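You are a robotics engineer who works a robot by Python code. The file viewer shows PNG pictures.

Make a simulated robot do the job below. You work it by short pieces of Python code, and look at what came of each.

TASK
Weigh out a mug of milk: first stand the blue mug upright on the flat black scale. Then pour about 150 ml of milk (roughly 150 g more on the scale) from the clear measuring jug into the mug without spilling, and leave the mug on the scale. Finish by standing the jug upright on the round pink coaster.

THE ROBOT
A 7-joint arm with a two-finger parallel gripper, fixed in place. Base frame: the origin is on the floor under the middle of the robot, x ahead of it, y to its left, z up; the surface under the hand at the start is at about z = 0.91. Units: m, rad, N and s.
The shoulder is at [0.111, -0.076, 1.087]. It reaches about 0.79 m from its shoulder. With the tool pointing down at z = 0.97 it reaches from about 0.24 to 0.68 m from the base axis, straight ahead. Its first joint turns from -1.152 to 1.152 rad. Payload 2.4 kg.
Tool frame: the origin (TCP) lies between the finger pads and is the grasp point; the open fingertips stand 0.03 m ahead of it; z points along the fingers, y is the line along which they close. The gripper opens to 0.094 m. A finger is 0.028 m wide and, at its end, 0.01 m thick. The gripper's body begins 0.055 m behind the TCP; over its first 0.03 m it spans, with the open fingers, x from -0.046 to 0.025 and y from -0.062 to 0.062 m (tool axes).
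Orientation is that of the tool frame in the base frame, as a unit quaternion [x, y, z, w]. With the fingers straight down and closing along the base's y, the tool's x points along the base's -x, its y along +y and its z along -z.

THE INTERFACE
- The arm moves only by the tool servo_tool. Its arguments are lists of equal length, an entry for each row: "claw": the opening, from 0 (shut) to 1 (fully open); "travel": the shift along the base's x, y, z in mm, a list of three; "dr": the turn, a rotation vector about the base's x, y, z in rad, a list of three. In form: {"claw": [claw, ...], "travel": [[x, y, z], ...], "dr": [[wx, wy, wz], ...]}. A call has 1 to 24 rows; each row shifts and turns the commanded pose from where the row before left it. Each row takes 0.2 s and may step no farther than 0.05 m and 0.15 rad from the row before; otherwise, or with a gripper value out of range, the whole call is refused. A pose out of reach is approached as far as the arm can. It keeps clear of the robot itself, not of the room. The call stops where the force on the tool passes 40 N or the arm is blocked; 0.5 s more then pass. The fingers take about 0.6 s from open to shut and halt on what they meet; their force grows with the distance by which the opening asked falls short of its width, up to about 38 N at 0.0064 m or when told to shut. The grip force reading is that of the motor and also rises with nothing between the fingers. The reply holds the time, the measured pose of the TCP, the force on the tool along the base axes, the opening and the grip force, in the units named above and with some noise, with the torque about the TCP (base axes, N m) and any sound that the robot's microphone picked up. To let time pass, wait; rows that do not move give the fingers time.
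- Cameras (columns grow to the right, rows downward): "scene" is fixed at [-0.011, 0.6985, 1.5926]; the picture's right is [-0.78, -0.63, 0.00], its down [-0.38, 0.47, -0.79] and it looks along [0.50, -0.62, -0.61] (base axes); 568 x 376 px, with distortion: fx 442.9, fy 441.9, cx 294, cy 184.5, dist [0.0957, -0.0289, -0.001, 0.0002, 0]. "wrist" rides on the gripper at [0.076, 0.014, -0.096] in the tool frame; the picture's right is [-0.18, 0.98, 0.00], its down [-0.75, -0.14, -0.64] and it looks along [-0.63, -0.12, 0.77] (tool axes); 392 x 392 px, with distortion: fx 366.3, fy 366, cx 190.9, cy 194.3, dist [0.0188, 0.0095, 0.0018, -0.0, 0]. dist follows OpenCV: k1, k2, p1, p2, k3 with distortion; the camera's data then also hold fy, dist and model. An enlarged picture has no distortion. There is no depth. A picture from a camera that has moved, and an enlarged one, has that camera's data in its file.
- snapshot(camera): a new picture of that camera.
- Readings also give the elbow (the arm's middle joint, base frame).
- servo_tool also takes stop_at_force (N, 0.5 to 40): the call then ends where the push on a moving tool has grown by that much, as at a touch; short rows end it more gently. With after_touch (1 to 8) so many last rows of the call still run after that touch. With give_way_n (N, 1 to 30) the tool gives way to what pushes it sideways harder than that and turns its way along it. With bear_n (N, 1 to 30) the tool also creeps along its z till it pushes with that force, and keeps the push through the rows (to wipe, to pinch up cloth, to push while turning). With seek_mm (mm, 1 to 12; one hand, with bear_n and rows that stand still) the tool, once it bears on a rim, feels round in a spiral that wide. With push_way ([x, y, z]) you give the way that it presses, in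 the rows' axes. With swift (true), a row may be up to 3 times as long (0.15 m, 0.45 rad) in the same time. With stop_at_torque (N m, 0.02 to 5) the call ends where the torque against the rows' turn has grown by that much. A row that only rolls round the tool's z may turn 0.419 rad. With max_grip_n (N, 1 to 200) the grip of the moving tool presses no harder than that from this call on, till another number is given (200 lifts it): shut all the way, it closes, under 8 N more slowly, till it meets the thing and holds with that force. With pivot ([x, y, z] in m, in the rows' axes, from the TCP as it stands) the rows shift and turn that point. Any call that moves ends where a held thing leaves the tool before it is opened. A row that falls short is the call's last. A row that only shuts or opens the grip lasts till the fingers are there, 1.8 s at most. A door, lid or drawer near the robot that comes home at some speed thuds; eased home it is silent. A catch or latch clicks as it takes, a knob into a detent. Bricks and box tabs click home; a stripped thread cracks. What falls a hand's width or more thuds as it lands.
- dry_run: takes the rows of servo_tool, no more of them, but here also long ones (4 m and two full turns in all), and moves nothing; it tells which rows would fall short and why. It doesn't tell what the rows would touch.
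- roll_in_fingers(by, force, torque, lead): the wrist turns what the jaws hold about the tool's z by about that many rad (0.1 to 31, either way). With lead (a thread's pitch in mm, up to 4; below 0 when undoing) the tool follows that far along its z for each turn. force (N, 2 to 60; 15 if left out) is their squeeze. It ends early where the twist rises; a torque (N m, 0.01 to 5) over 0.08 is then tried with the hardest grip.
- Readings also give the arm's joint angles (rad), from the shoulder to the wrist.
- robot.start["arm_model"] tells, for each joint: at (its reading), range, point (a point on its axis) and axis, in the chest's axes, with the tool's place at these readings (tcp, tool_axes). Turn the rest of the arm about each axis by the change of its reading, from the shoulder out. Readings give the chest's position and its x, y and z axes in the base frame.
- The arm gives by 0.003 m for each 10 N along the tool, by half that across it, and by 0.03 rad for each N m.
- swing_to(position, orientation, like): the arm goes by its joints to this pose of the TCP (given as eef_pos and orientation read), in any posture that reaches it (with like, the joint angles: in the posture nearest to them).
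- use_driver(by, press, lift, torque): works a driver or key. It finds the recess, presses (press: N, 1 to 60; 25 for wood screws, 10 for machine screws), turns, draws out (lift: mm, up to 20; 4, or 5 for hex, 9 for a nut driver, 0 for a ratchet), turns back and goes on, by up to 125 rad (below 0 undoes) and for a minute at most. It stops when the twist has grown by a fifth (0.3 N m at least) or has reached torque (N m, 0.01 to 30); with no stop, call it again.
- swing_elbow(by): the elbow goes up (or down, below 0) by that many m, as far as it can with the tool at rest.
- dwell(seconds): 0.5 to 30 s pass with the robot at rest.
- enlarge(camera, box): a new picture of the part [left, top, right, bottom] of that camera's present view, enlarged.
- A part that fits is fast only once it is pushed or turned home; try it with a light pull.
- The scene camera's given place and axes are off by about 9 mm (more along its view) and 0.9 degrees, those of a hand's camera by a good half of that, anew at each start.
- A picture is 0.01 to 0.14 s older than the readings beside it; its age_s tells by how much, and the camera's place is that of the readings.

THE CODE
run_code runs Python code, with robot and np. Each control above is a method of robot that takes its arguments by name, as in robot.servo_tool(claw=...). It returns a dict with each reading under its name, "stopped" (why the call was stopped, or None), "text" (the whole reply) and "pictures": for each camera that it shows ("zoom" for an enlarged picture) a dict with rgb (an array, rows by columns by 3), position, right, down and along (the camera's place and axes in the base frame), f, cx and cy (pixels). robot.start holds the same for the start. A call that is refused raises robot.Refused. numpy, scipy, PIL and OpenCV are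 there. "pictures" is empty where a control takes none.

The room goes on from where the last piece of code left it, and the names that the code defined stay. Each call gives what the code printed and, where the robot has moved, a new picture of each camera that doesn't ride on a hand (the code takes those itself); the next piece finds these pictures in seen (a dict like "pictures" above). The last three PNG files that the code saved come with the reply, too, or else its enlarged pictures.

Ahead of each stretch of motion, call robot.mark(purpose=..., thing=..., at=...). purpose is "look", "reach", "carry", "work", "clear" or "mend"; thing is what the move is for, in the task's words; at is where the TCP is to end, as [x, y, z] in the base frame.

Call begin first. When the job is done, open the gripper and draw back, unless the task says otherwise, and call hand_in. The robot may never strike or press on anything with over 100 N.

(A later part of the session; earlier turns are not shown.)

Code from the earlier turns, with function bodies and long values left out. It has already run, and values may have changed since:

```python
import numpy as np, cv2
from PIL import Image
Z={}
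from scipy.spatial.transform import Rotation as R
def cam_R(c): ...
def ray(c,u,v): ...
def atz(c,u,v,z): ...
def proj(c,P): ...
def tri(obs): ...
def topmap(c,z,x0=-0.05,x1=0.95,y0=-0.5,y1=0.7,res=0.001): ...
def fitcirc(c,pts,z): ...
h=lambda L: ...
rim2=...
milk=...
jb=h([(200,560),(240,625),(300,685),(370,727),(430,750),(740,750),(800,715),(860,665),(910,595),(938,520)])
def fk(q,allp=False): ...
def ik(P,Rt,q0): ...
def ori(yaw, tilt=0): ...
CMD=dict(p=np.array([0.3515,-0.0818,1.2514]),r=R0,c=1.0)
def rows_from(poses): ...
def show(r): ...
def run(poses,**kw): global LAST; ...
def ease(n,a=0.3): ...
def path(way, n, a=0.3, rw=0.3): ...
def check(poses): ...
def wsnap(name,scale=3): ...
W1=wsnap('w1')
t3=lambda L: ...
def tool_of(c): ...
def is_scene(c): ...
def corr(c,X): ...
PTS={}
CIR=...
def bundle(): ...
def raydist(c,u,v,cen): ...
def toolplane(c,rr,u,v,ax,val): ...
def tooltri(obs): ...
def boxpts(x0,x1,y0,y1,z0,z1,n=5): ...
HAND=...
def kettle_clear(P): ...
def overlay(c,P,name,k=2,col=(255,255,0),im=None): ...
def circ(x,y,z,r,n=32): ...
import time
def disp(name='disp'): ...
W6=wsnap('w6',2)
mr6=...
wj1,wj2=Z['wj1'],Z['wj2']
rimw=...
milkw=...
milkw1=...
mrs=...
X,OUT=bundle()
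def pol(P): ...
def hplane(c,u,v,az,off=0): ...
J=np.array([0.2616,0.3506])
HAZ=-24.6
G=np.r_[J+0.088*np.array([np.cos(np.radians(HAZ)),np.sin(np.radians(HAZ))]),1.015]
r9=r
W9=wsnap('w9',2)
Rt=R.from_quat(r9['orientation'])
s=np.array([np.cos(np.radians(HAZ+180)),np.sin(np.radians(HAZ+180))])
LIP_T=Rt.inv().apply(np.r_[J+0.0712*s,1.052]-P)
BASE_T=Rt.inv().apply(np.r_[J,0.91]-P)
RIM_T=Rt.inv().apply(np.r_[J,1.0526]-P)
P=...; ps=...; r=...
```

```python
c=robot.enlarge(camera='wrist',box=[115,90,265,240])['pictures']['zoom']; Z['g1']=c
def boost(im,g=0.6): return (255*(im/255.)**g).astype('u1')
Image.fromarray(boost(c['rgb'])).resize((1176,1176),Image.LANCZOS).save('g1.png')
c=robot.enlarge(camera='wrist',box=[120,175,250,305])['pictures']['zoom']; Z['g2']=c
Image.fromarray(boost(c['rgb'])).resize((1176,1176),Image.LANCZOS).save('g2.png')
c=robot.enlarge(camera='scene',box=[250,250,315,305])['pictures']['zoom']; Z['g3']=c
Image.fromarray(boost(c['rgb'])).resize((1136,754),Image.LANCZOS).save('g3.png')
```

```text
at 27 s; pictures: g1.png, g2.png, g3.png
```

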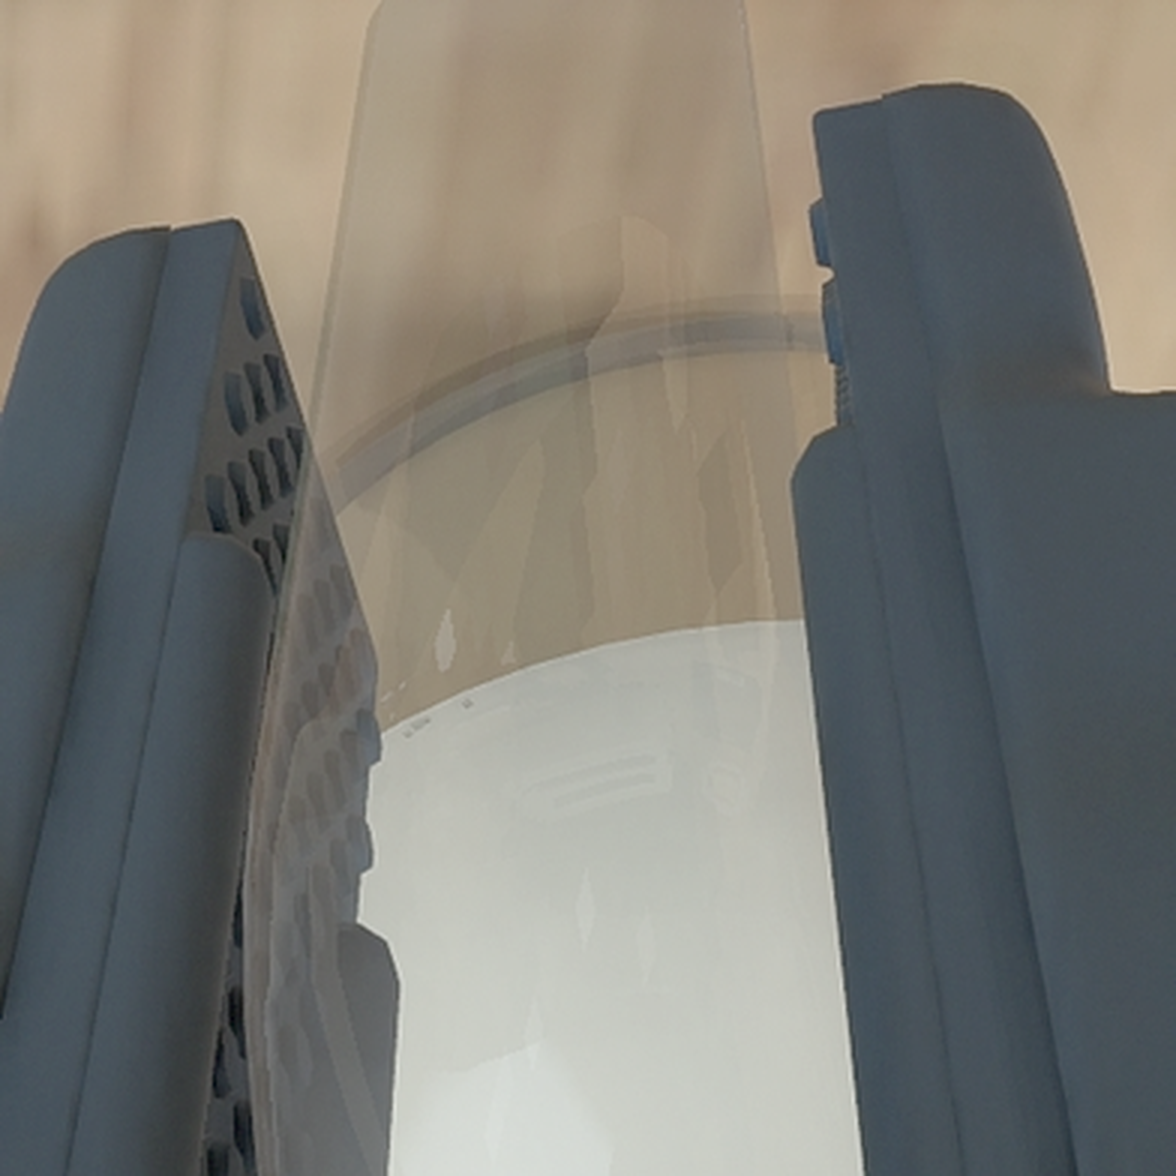

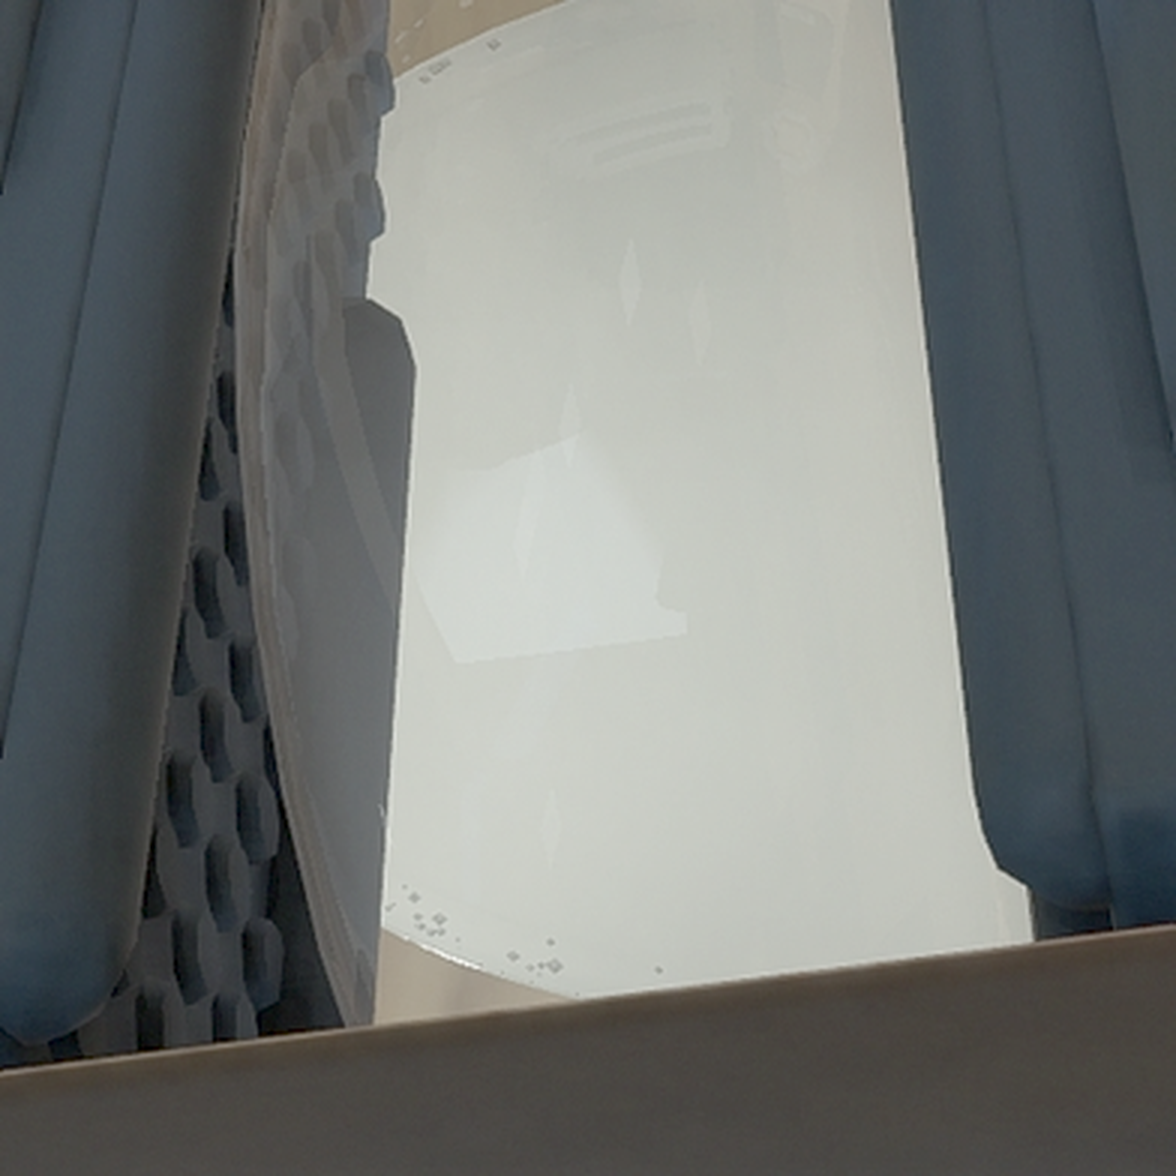

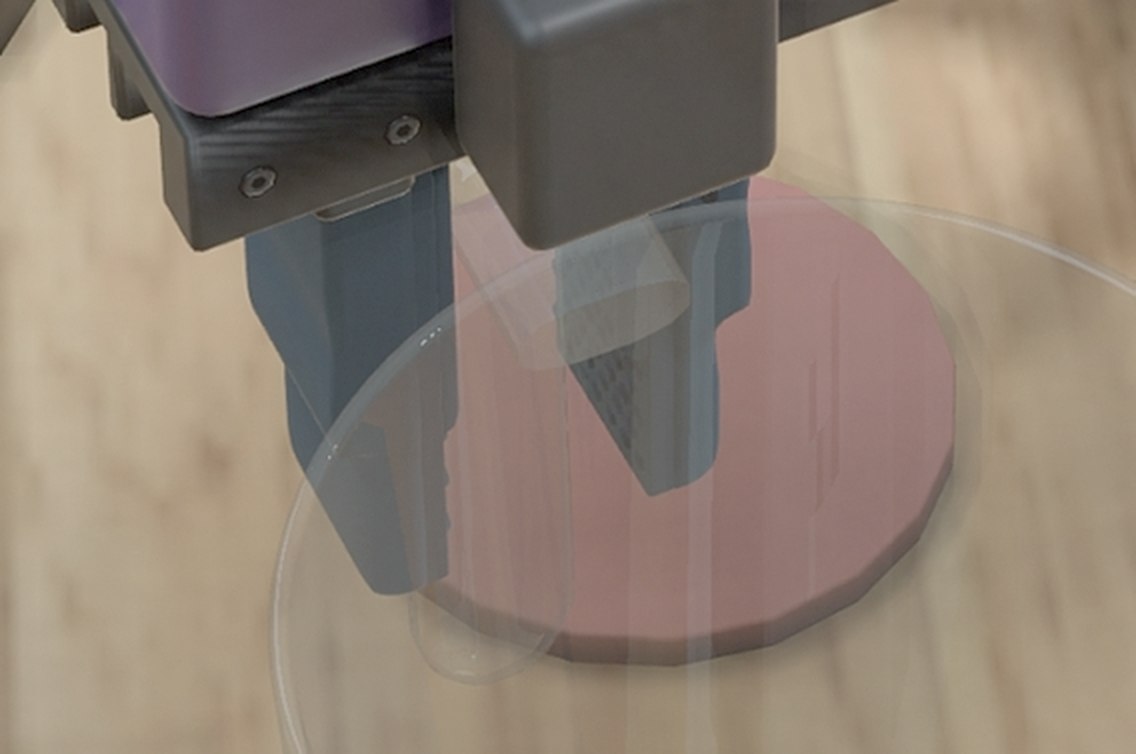

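```python
robot.mark(purpose='carry',thing='clear measuring jug',at=[0.60,-0.21,1.18])
P=CMD['p'].copy()
ps=path([[*P,HAZ+180,0,0],[P[0],P[1],1.05,HAZ+180,0,0]],5,a=0.5)
r=run(ps); r10=r
W10=wsnap('w10',2)
def jugpts(rr):
    Rt=R.from_quat(rr['orientation']);P=np.array(rr['eef_pos'])
    a=np.linspace(0,2*np.pi,32,endpoint=False); C=np.stack([np.cos(a),np.sin(a),0*a],1)
    Q=np.vstack([RIM_T+0.0598*C,BASE_T+0.0522*C,[LIP_T]])
    return P+Rt.apply(Q)
c=robot.enlarge(camera='scene',box=[245,225,355,376])['pictures']['zoom']; Z['jl']=c
_=overlay(c,jugpts(r10),'jl',k=3)
```

```text
t 28.4 pos [0.3444, 0.3137, 1.052] dpos mm [ 2.7872 -0.2673  2.    ] drot deg [ 0.1995 -0.1608 -0.1097] 
 F [-0.9, -0.6, -5.2] T [-0.18, -0.37, 0.02] w 0.0263 g 38.0 stopped None 
 q [0.098, -1.096, 0.436, 1.709, -0.002, 0.993, -1.71]
 extra ["joints allow a turn about the tool's z of: [4.712, -1.222]"]
at 28 s; pictures: scene, w10.png, jl.png
```

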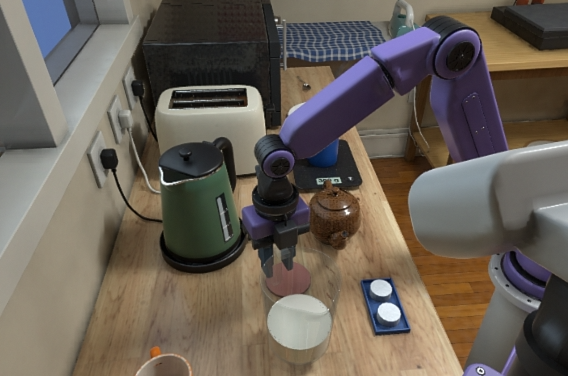

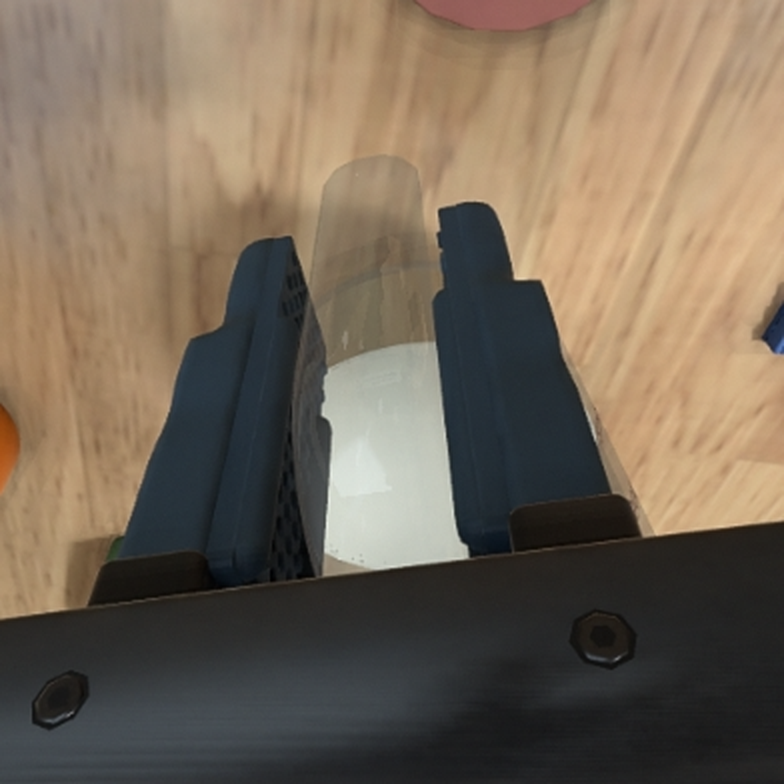

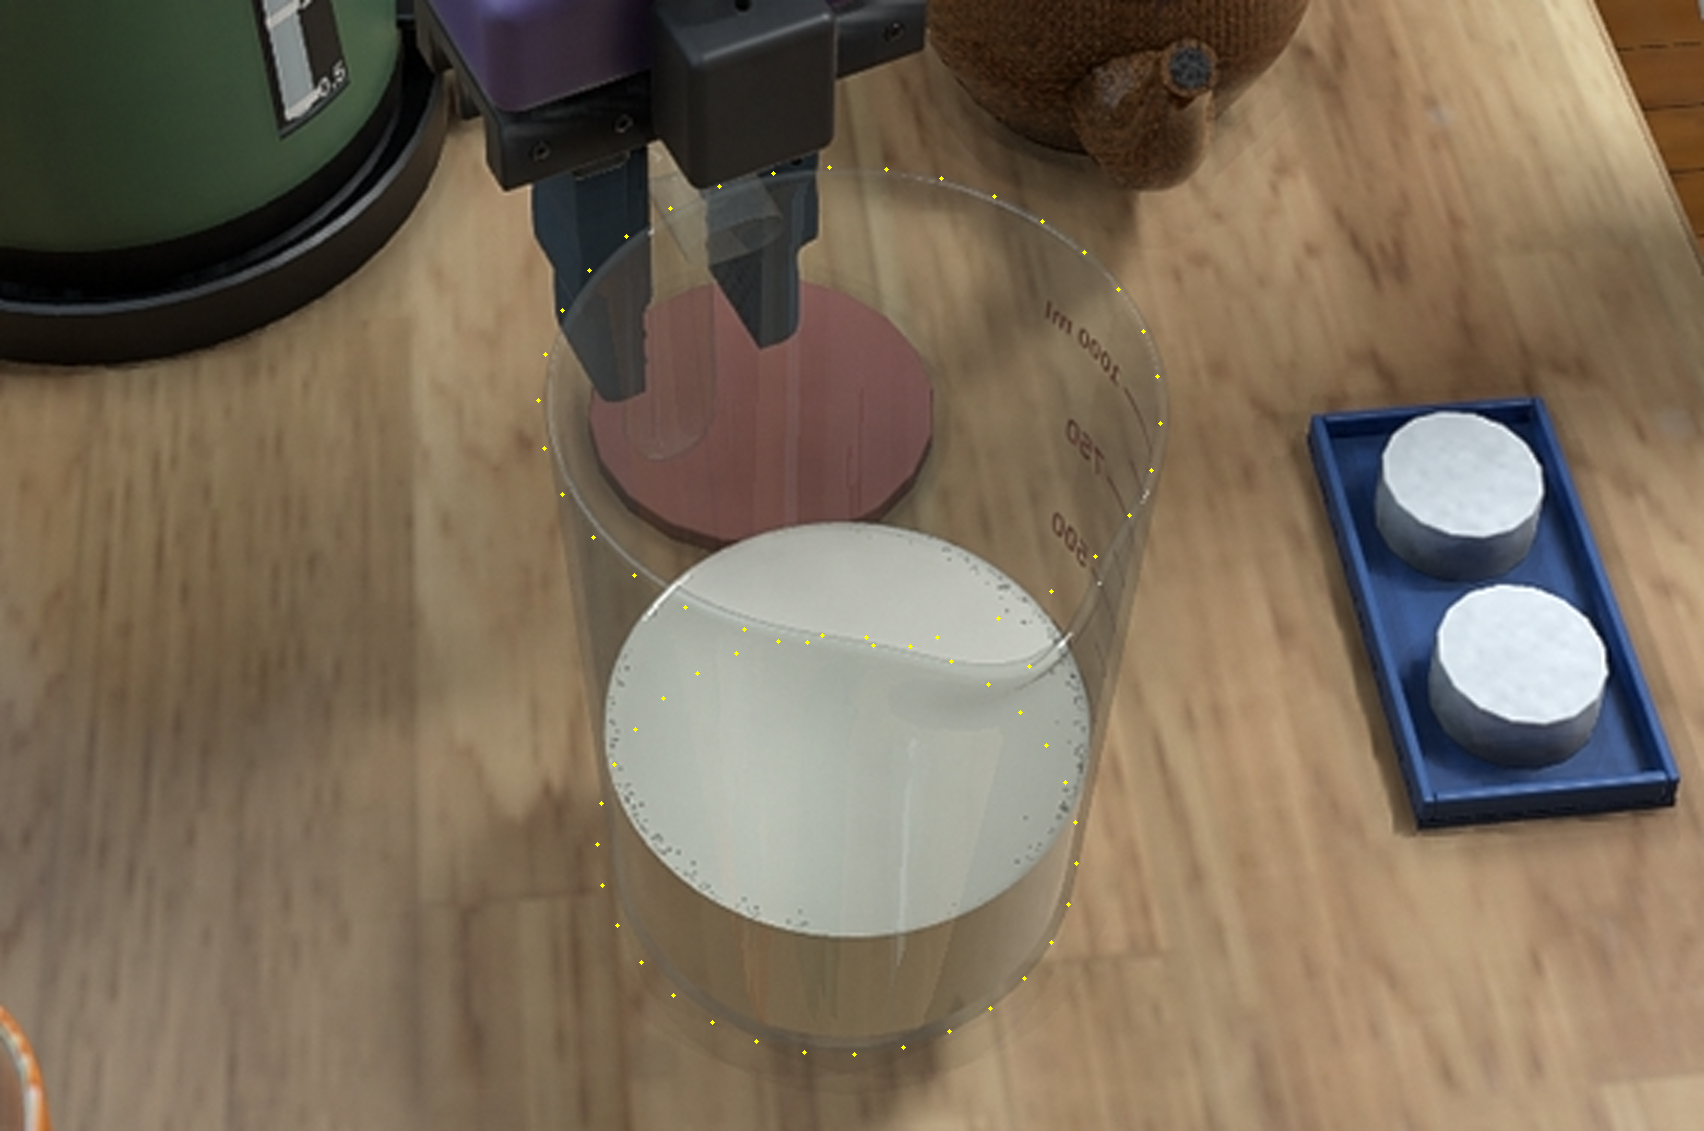

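```python
# interior model
g=np.arange(-0.075,0.075,0.001)+.0005; hz=np.arange(0.004,0.1425,0.001)+.0005
GX,GY,GZ=np.meshgrid(g,g,hz,indexing='ij')
rin=0.051+(GZ-0.0412)*0.067
inside=np.hypot(GX,GY)<rin
vx,vz=GX[inside],GZ[inside]
V0=(vz<0.0412).sum()/1000; print('milk ml',V0)
def Vret(th,lr,lh=0.1425):
    t=np.radians(th); return ((vz*np.cos(t)-vx*np.sin(t))<(lh*np.cos(t)-lr*np.sin(t))).sum()/1000
for th in range(54,82,2): print(th,[round(Vret(th,lr,lh)) for lr,lh in ((0.0578,.1425),(0.069,.1425),(0.0565,0.12))])
MUG=np.array([0.5578,-0.1152]); MRIM=1.0215
a=np.linspace(0,2*np.pi,36,endpoint=False); C=np.stack([np.cos(a),np.sin(a),0*a],1)
JUGP=np.vstack([BASE_T+(RIM_T-BASE_T)*f+(0.0525+0.0075*f)*C for f in np.linspace(0,1,25)]+[[LIP_T],[LIP_T+[0.006,0,0.01]],[[0.006,0,0.086]]])
def cyl_clear(P,c,rad,top):
    d=np.linalg.norm(P[:,:2]-c,axis=1)-rad; z=P[:,2]-top
    return np.where((d<0)&(z<0),np.maximum(d,z),np.hypot(np.maximum(d,0),np.maximum(z,0))).min()
def clear_all(P,Rt):
    Q=P+Rt.apply(np.vstack([JUGP,HAND[375:]]))
    u=(Q[:,0]+Q[:,1])/2**.5; v=(Q[:,0]-Q[:,1])/2**.5
    toast=np.linalg.norm(np.maximum(0,np.stack([0.42-u,0.44-v,Q[:,2]-1.11],1)),axis=1).min()
    micro=np.linalg.norm(np.maximum(0,np.stack([0.37-u,0.66-v,Q[:,2]-1.22],1)),axis=1).min()
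    return np.round([cyl_clear(Q,MUG,0.041,MRIM),cyl_clear(Q,np.array([.38,.085]),0.07,1.03),cyl_clear(Q,np.array([.31,.16]),0.02,1.01),kettle_clear(Q),toast,micro,Q[:,2].min()],3)
def lip_pose(L,yaw,tilt):
    Rt=ori(yaw,tilt); return np.array(L)-Rt.apply(LIP_T),Rt
def lipway(L,yaw,tilt):
    P,Rt=lip_pose(L,yaw,tilt); return [*P,yaw,tilt,0]
YAW=97; sv=np.array([np.cos(np.radians(YAW)),np.sin(np.radians(YAW))])
LP=np.r_[MUG-0.012*sv,MRIM+0.028]
way=[[*CMD['p'],HAZ+180,0,0],[0.352,0.29,1.125,153,0,0],[0.40,0.16,1.168,140,0,0],[0.49,-0.05,1.185,117,6,0],lipway([0.54,-0.085,1.17],102,24),lipway([0.556,-0.122,1.10],98,42),lipway(LP,YAW,54)]
print(np.array(way))
ps=path(way,24,a=0.22,rw=0.25)
q=np.array(r10['joint angles'])
for P,Rt,c in ps:
    q,e=ik(P,Rt,q); print(P,clear_all(P,Rt),q.round(2),round(e,3))
check(ps)
```

```text
milk ml 287.708
54 [502, 376, 337]
56 [457, 331, 304]
58 [412, 287, 272]
60 [369, 247, 242]
62 [327, 209, 214]
64 [287, 173, 186]
66 [249, 140, 161]
68 [213, 110, 137]
70 [179, 82, 115]
72 [147, 58, 93]
74 [117, 38, 74]
76 [89, 21, 57]
78 [65, 9, 40]
80 [42, 1, 26]
[[  0.3416   0.314    1.05   155.4      0.       0.    ]
 [  0.352    0.29     1.125  153.       0.       0.    ]
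 [  0.4      0.16     1.168  140.       0.       0.    ]
 [  0.49    -0.05     1.185  117.       6.       0.    ]
 [  0.5739  -0.2424   1.1993 102.      24.       0.    ]
 [  0.5765  -0.2646   1.1776  98.      42.       0.    ]
 [  0.5749  -0.2509   1.1553  97.      54.       0.    ]]
[0.3418 0.3136 1.053 ] [0.361 0.132 0.121 0.081 0.314 0.533 0.949] [ 0.1  -1.1   0.43  1.71  0.    1.   -1.71] 0.0
[0.3425 0.3123 1.0632] [0.363 0.137 0.12  0.08  0.314 0.532 0.959] [ 0.09 -1.09  0.41  1.69  0.    1.03 -1.71] 0.0
[0.3445 0.3078 1.0847] [0.366 0.149 0.117 0.081 0.313 0.527 0.981] [ 0.09 -1.08  0.38  1.67  0.    1.1  -1.71] 0.0
[0.3495 0.296  1.1165] [0.368 0.14  0.108 0.092 0.309 0.515 1.013] [ 0.1  -1.06  0.32  1.62  0.    1.2  -1.72] 0.0
[0.3613 0.2657 1.1412] [0.352 0.111 0.084 0.109 0.289 0.485 1.037] [ 0.14 -1.03  0.26  1.62  0.    1.26 -1.73] 0.0
[0.3751 0.2272 1.1548] [0.326 0.079 0.06  0.114 0.262 0.449 1.051] [ 0.2  -1.01  0.21  1.64  0.    1.3  -1.76] 0.0
[0.3894 0.1877 1.1636] [0.302 0.055 0.051 0.117 0.237 0.412 1.06 ] [ 0.27 -0.98  0.17  1.65  0.    1.32 -1.78] 0.0
[0.4047 0.1483 1.1695] [0.265 0.036 0.056 0.129 0.213 0.376 1.066] [ 0.33 -0.94  0.15  1.66 -0.    1.34 -1.82] 0.0
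[0.4206 0.1095 1.1737] [0.226 0.039 0.059 0.126 0.194 0.34  1.069] [ 0.39 -0.89  0.15  1.65 -0.01  1.35 -1.85] 0.0
[0.437  0.0711 1.1769] [0.187 0.04  0.06  0.126 0.184 0.304 1.07 ] [ 0.44 -0.84  0.15  1.62 -0.02  1.36 -1.87] 0.0
[0.4537 0.0329 1.1795] [0.149 0.039 0.071 0.132 0.154 0.271 1.069] [ 0.49 -0.79  0.18  1.59 -0.04  1.36 -1.88] 0.0
[ 0.4705 -0.0054  1.1819] [0.115 0.038 0.099 0.145 0.131 0.242 1.068] [ 0.53 -0.74  0.21  1.54 -0.07  1.37 -1.9 ] 0.0
[ 0.4875 -0.0442  1.1846] [0.09  0.037 0.136 0.162 0.109 0.217 1.067] [ 0.56 -0.68  0.25  1.47 -0.1   1.38 -1.91] 0.0
[ 0.5051 -0.0835  1.1877] [0.069 0.04  0.178 0.18  0.081 0.197 1.066] [ 0.59 -0.63  0.31  1.39 -0.12  1.4  -1.94] 0.0
[ 0.5235 -0.1227  1.191 ] [0.057 0.073 0.223 0.197 0.064 0.178 1.065] [ 0.61 -0.57  0.37  1.28 -0.16  1.42 -1.96] 0.0
[ 0.5418 -0.1616  1.1941] [0.048 0.117 0.269 0.216 0.064 0.147 1.062] [ 0.61 -0.51  0.45  1.16 -0.2   1.44 -1.99] 0.0
[ 0.5589 -0.1995  1.1971] [0.036 0.163 0.314 0.238 0.077 0.125 1.058] [ 0.61 -0.45  0.53  1.03 -0.26  1.46 -2.  ] 0.0
[ 0.5721 -0.2342  1.1991] [0.029 0.203 0.349 0.262 0.09  0.114 1.05 ] [ 0.6  -0.4   0.6   0.94 -0.35  1.45 -1.98] 0.0
[ 0.5754 -0.2552  1.1938] [0.032 0.215 0.36  0.282 0.096 0.106 1.033] [ 0.61 -0.43  0.6   1.01 -0.51  1.37 -1.86] 0.0
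[ 0.5764 -0.264   1.1811] [0.042 0.214 0.365 0.295 0.092 0.103 1.011] [ 0.62 -0.48  0.59  1.14 -0.69  1.27 -1.69] 0.0
[ 0.5762 -0.262   1.1693] [0.036 0.212 0.364 0.283 0.091 0.102 0.995] [ 0.62 -0.53  0.59  1.24 -0.86  1.23 -1.52] 0.0
[ 0.5755 -0.2559  1.1606] [0.026 0.209 0.361 0.256 0.09  0.101 0.986] [ 0.62 -0.56  0.59  1.31 -0.96  1.23 -1.41] 0.0
[ 0.575  -0.2521  1.1565] [0.02  0.206 0.359 0.244 0.089 0.101 0.981] [ 0.61 -0.57  0.6   1.34 -1.    1.23 -1.36] 0.0
[ 0.5749 -0.2509  1.1553] [0.019 0.206 0.358 0.24  0.088 0.101 0.98 ] [ 0.61 -0.58  0.6   1.35 -1.01  1.23 -1.34] 0.0
n 24 max step mm 43.44648535409844 max rad 0.16268285542329178
every row is in reach
at 28 s; pictures: scene
```

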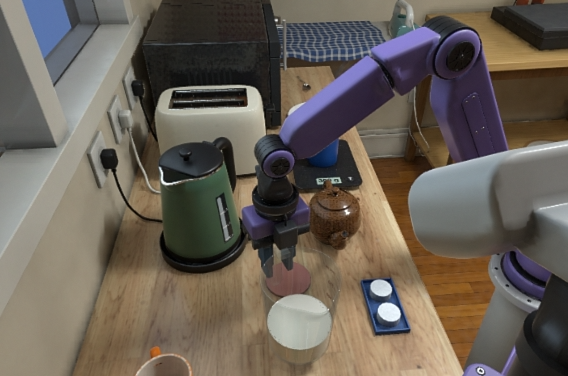

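```python
way=[[*CMD['p'],HAZ+180,0,0],[0.352,0.29,1.125,153,0,0],[0.40,0.16,1.168,140,0,0],[0.485,-0.05,1.185,118,5,0],lipway([0.535,-0.075,1.182],103,20),lipway([0.558,-0.124,1.118],YAW,36)]
ps=path(way,24,a=0.24,rw=0.25)
cl=np.array([clear_all(P,Rt) for P,Rt,c in ps]); print(cl.min(0))
check(ps)
rw=rows_from(ps)
if max(np.linalg.norm(t) for t in rw['dr'])<0.15 and max(np.linalg.norm(t) for t in rw['travel'])<50 and cl.min()>0.02:
    robot.mark(purpose='carry',thing='clear measuring jug',at=[float(x) for x in ps[-1][0]])
    r=run(ps); r11=r
    W11=wsnap('w11',2)
    c=robot.enlarge(camera='scene',box=[270,60,400,200])['pictures']['zoom']; Z['p0']=c
    im=overlay(c,jugpts(r11),None,k=3); _=overlay(c,circ(*MUG,MRIM,.04),'p0',k=3,col=(255,0,0),im=im)
    D11=disp()
```

```text
[0.024 0.037 0.053 0.08  0.063 0.102 0.949]
n 24 max step mm 40.819716032829405 max rad 0.11592672743240366
every row is in reach
t 33.7 pos [0.5774, -0.2734, 1.183] dpos mm [0.5446 0.7774 2.9125] drot deg [-0.1442 -0.1135  0.0241] 
 F [0.2, -0.6, -4.9] T [-0.17, 0.0, -0.02] w 0.0263 g 38.5 stopped None 
 q [0.588, -0.405, 0.611, 1.061, -0.621, 1.307, -1.758]
 extra ["joints allow a turn about the tool's z of: [4.887, -1.222]"]
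at 34 s; pictures: scene, w11.png, p0.png, disp.png
```

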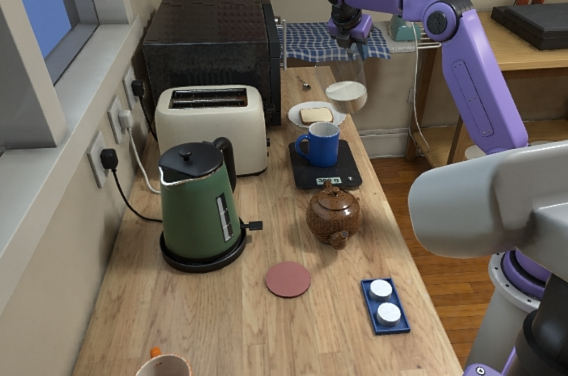

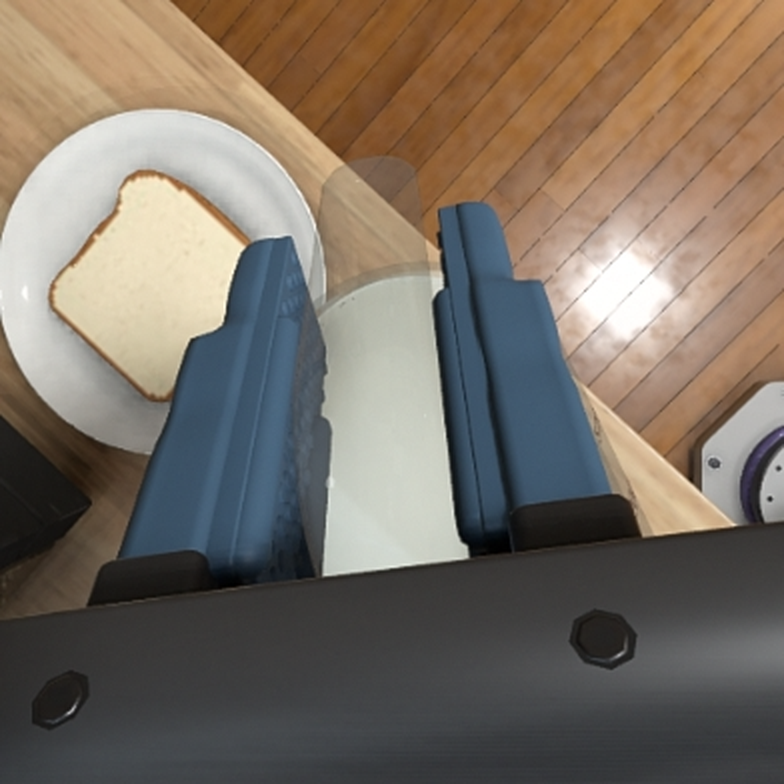

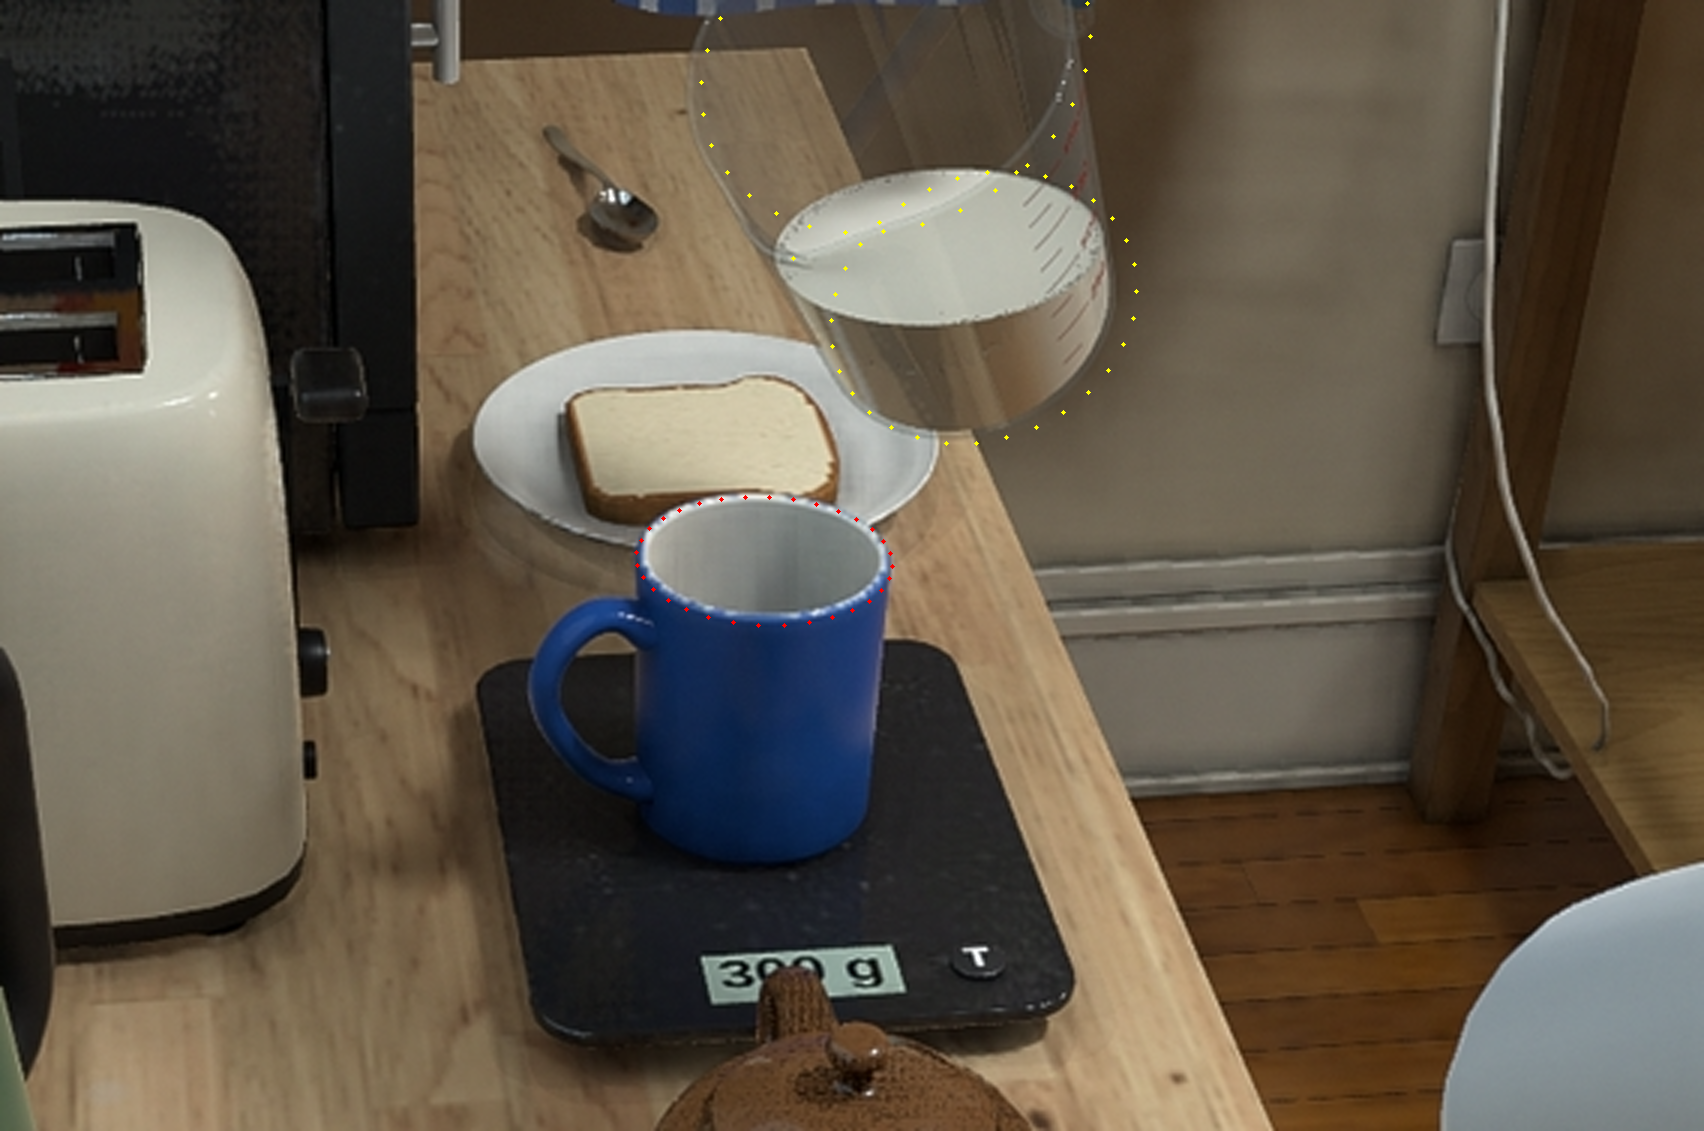

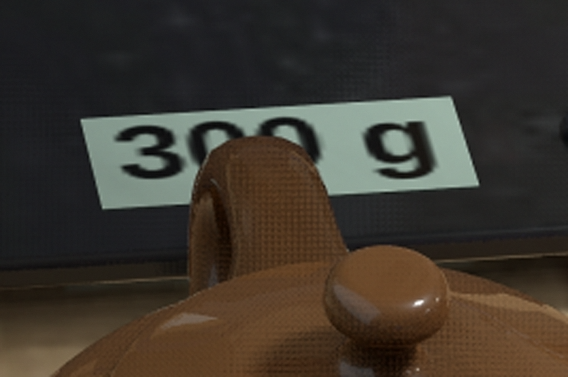

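```python
def lip_path(way,n,a=0.3):
    ps=path([[*w[0],w[1],w[2],0] for w in way],n,a=a,rw=0.15)
    return [(P-Rt.apply(LIP_T),Rt,0.0) for P,Rt,c in ps]
LP=np.r_[MUG-0.012*sv,MRIM+0.030]
ps=lip_path([([0.558,-0.124,1.118],YAW,36),(LP,YAW,53)],9,a=0.45)
cl=np.array([clear_all(P,Rt) for P,Rt,c in ps]); print(cl.min(0))
check(ps)
robot.mark(purpose='work',thing='clear measuring jug: pour milk into the blue mug',at=[float(x) for x in lip_pose(LP,YAW,68)[0]])
r=run(ps); r12=r
time.sleep(0.4)
def pourview(name,rr=None,ov=True):
    c=robot.enlarge(camera='scene',box=[285,55,385,170])['pictures']['zoom']
    im=cv2.resize(c['rgb'],None,fx=3,fy=3,interpolation=cv2.INTER_CUBIC)
    if ov:
        im=overlay(c,jugpts(rr),None,k=3,im=im); im=overlay(c,circ(*MUG,MRIM,.04),None,k=3,col=(255,0,0),im=im)
    Image.fromarray(im).save(name+'.png'); return c
Z['p1']=pourview('p1',r12)
c=robot.enlarge(camera='scene',box=[290,5,390,105])['pictures']['zoom']
Rt=R.from_quat(r12['orientation']);P=np.array(r12['eef_pos'])
_=overlay(c,P+Rt.apply(np.array([[-0.046,0.018,-0.0623],[-0.046,-0.018,-0.0623],[-0.024,0.0494,-0.0557],[-0.024,-0.0494,-0.0557],[-0.014,0.014,0.03],[-0.014,-0.014,0.03],[-0.014,0.023,0.03],[-0.014,-0.023,0.03]])),'hand',k=3)
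```

```text
[0.02  0.206 0.359 0.245 0.089 0.101 0.98 ]
n 9 max step mm 6.588139566591416 max rad 0.05811137896008507
every row is in reach
t 35.9 pos [0.5763, -0.2524, 1.1563] dpos mm [1.2004 0.3064 1.1733] drot deg [ 0.2117 -0.2491  0.1027] 
 F [0.0, 0.3, -3.7] T [-0.09, 0.02, -0.01] w 0.0259 g 38.3 stopped None 
 q [0.569, -0.515, 0.586, 1.351, -0.991, 1.213, -1.368]
 extra ["joints allow a turn about the tool's z of: [4.363, -1.571]"]
at 37 s; pictures: scene, p1.png, hand.png
```

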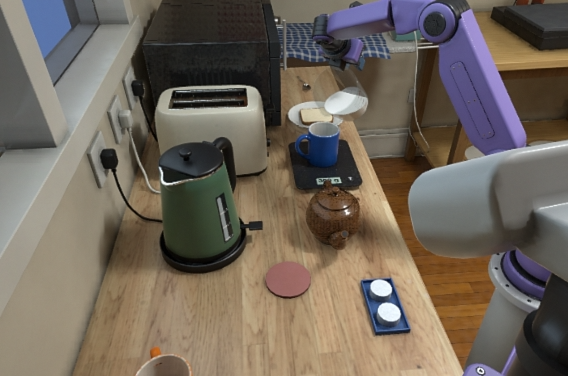

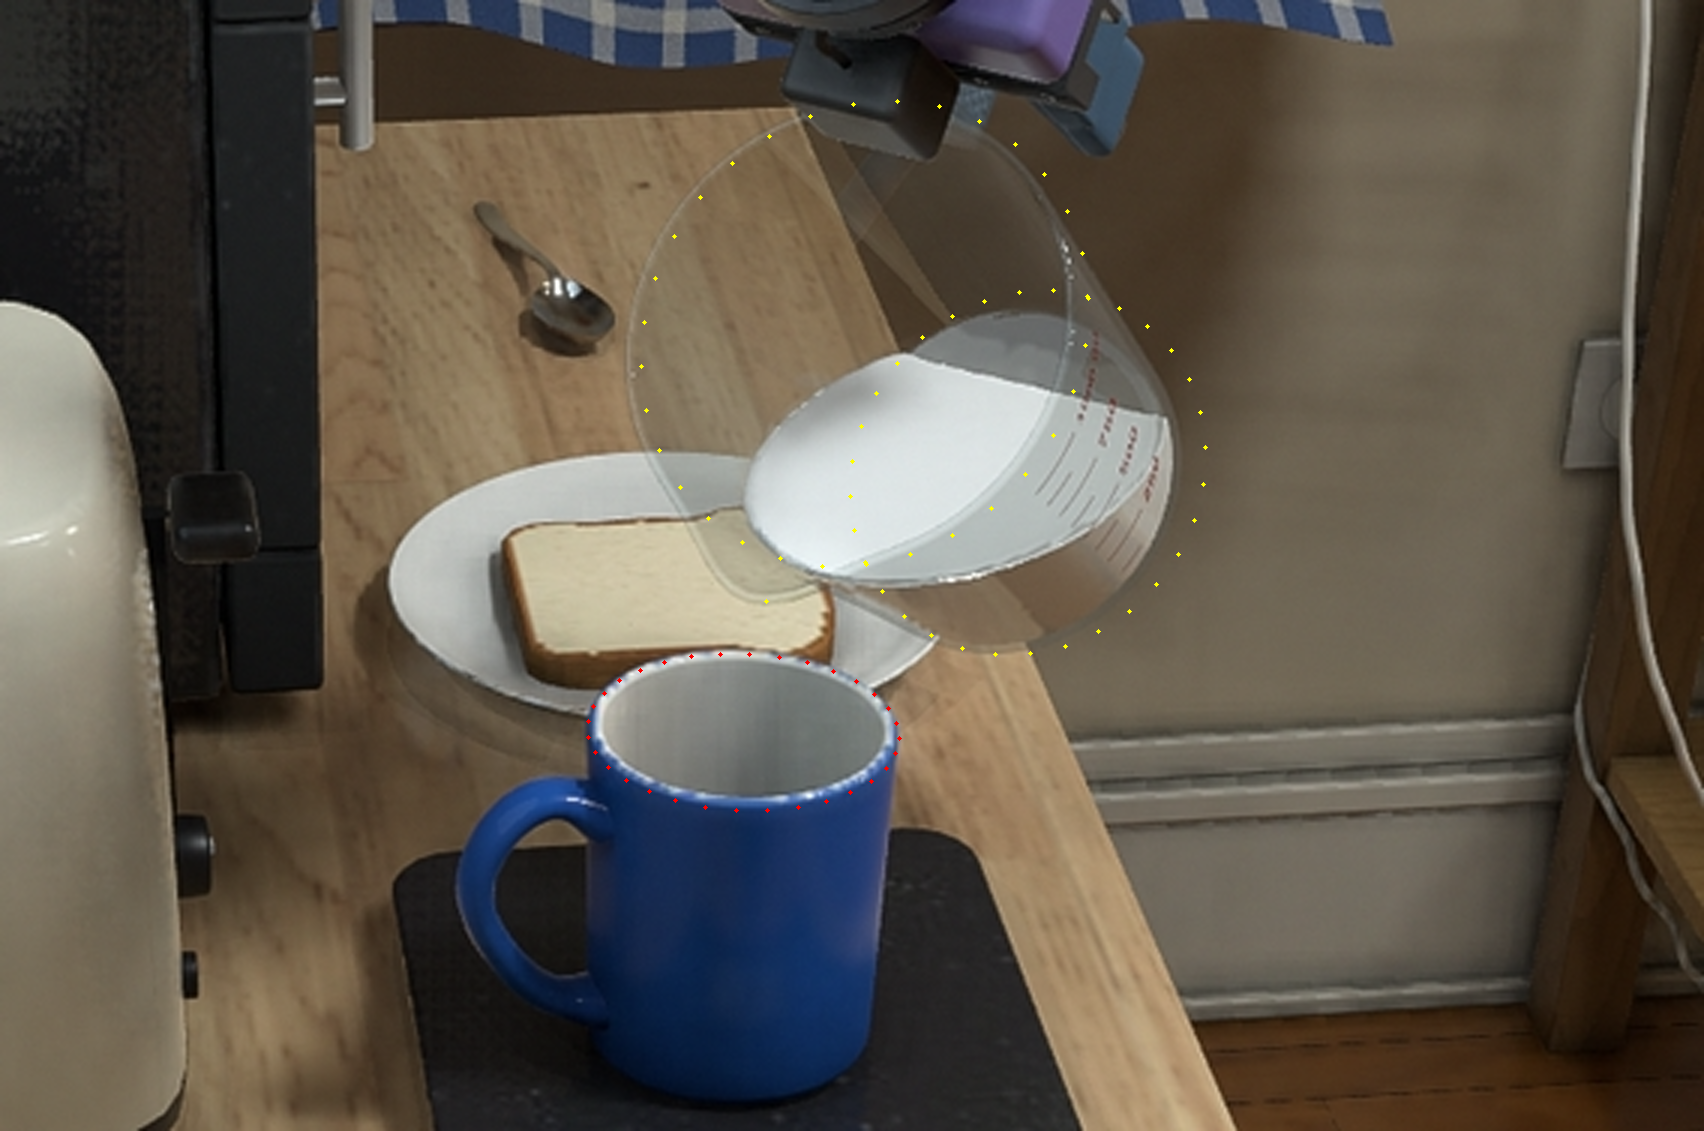

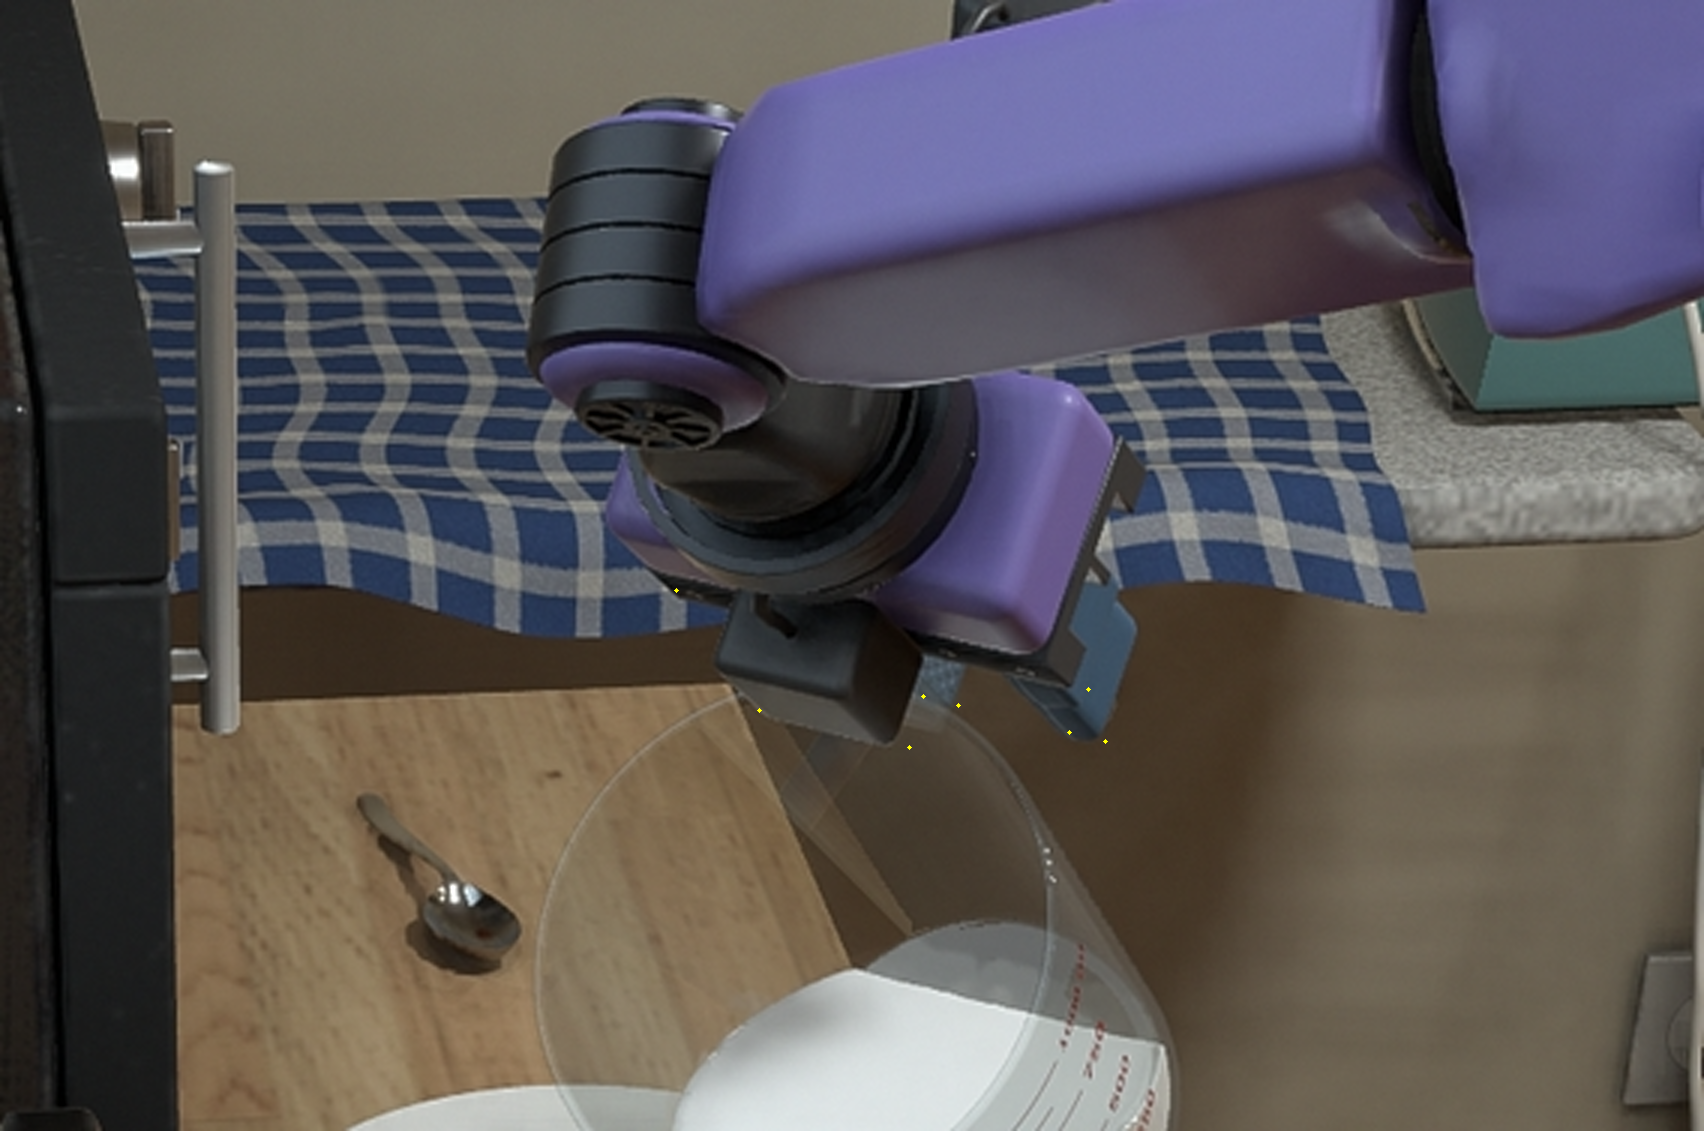

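```python
W12=wsnap('w12',2)
LP2=np.r_[MUG-0.012*sv+[-0.001,0],MRIM+0.021]
ps=lip_path([(LP,YAW,53),(LP2,YAW,61.5)],9,a=0.3)
cl=np.array([clear_all(P,Rt) for P,Rt,c in ps]); print(cl.min(0))
r=run(ps); r13=r
Z['p2']=pourview('p2',ov=False)
def disps(n,dt,name='disps'):
    L=[]
    for i in range(n):
        rr=robot.enlarge(camera='scene',box=[311,172,347,194]); L.append(rr['pictures']['zoom']['rgb'][70:230,50:510])
        if i<n-1: time.sleep(dt)
    Image.fromarray(np.vstack(L)).save(name+'.png'); return L
L=disps(3,0.3)
```

```text
[0.017 0.202 0.349 0.209 0.085 0.101 0.98 ]
t 39.0 pos [0.573, -0.2356, 1.1662] dpos mm [0.9365 0.5234 2.5004] drot deg [ 0.2304 -0.0539  0.0249] 
 F [0.3, -0.1, -4.1] T [-0.03, -0.03, 0.04] w 0.0257 g 38.6 stopped None 
 q [0.593, -0.62, 0.592, 1.408, -1.141, 1.292, -1.227]
 extra ["joints allow a turn about the tool's z of: [4.363, -1.745]"]
at 42 s; pictures: scene, w12.png, p2.png, disps.png
```

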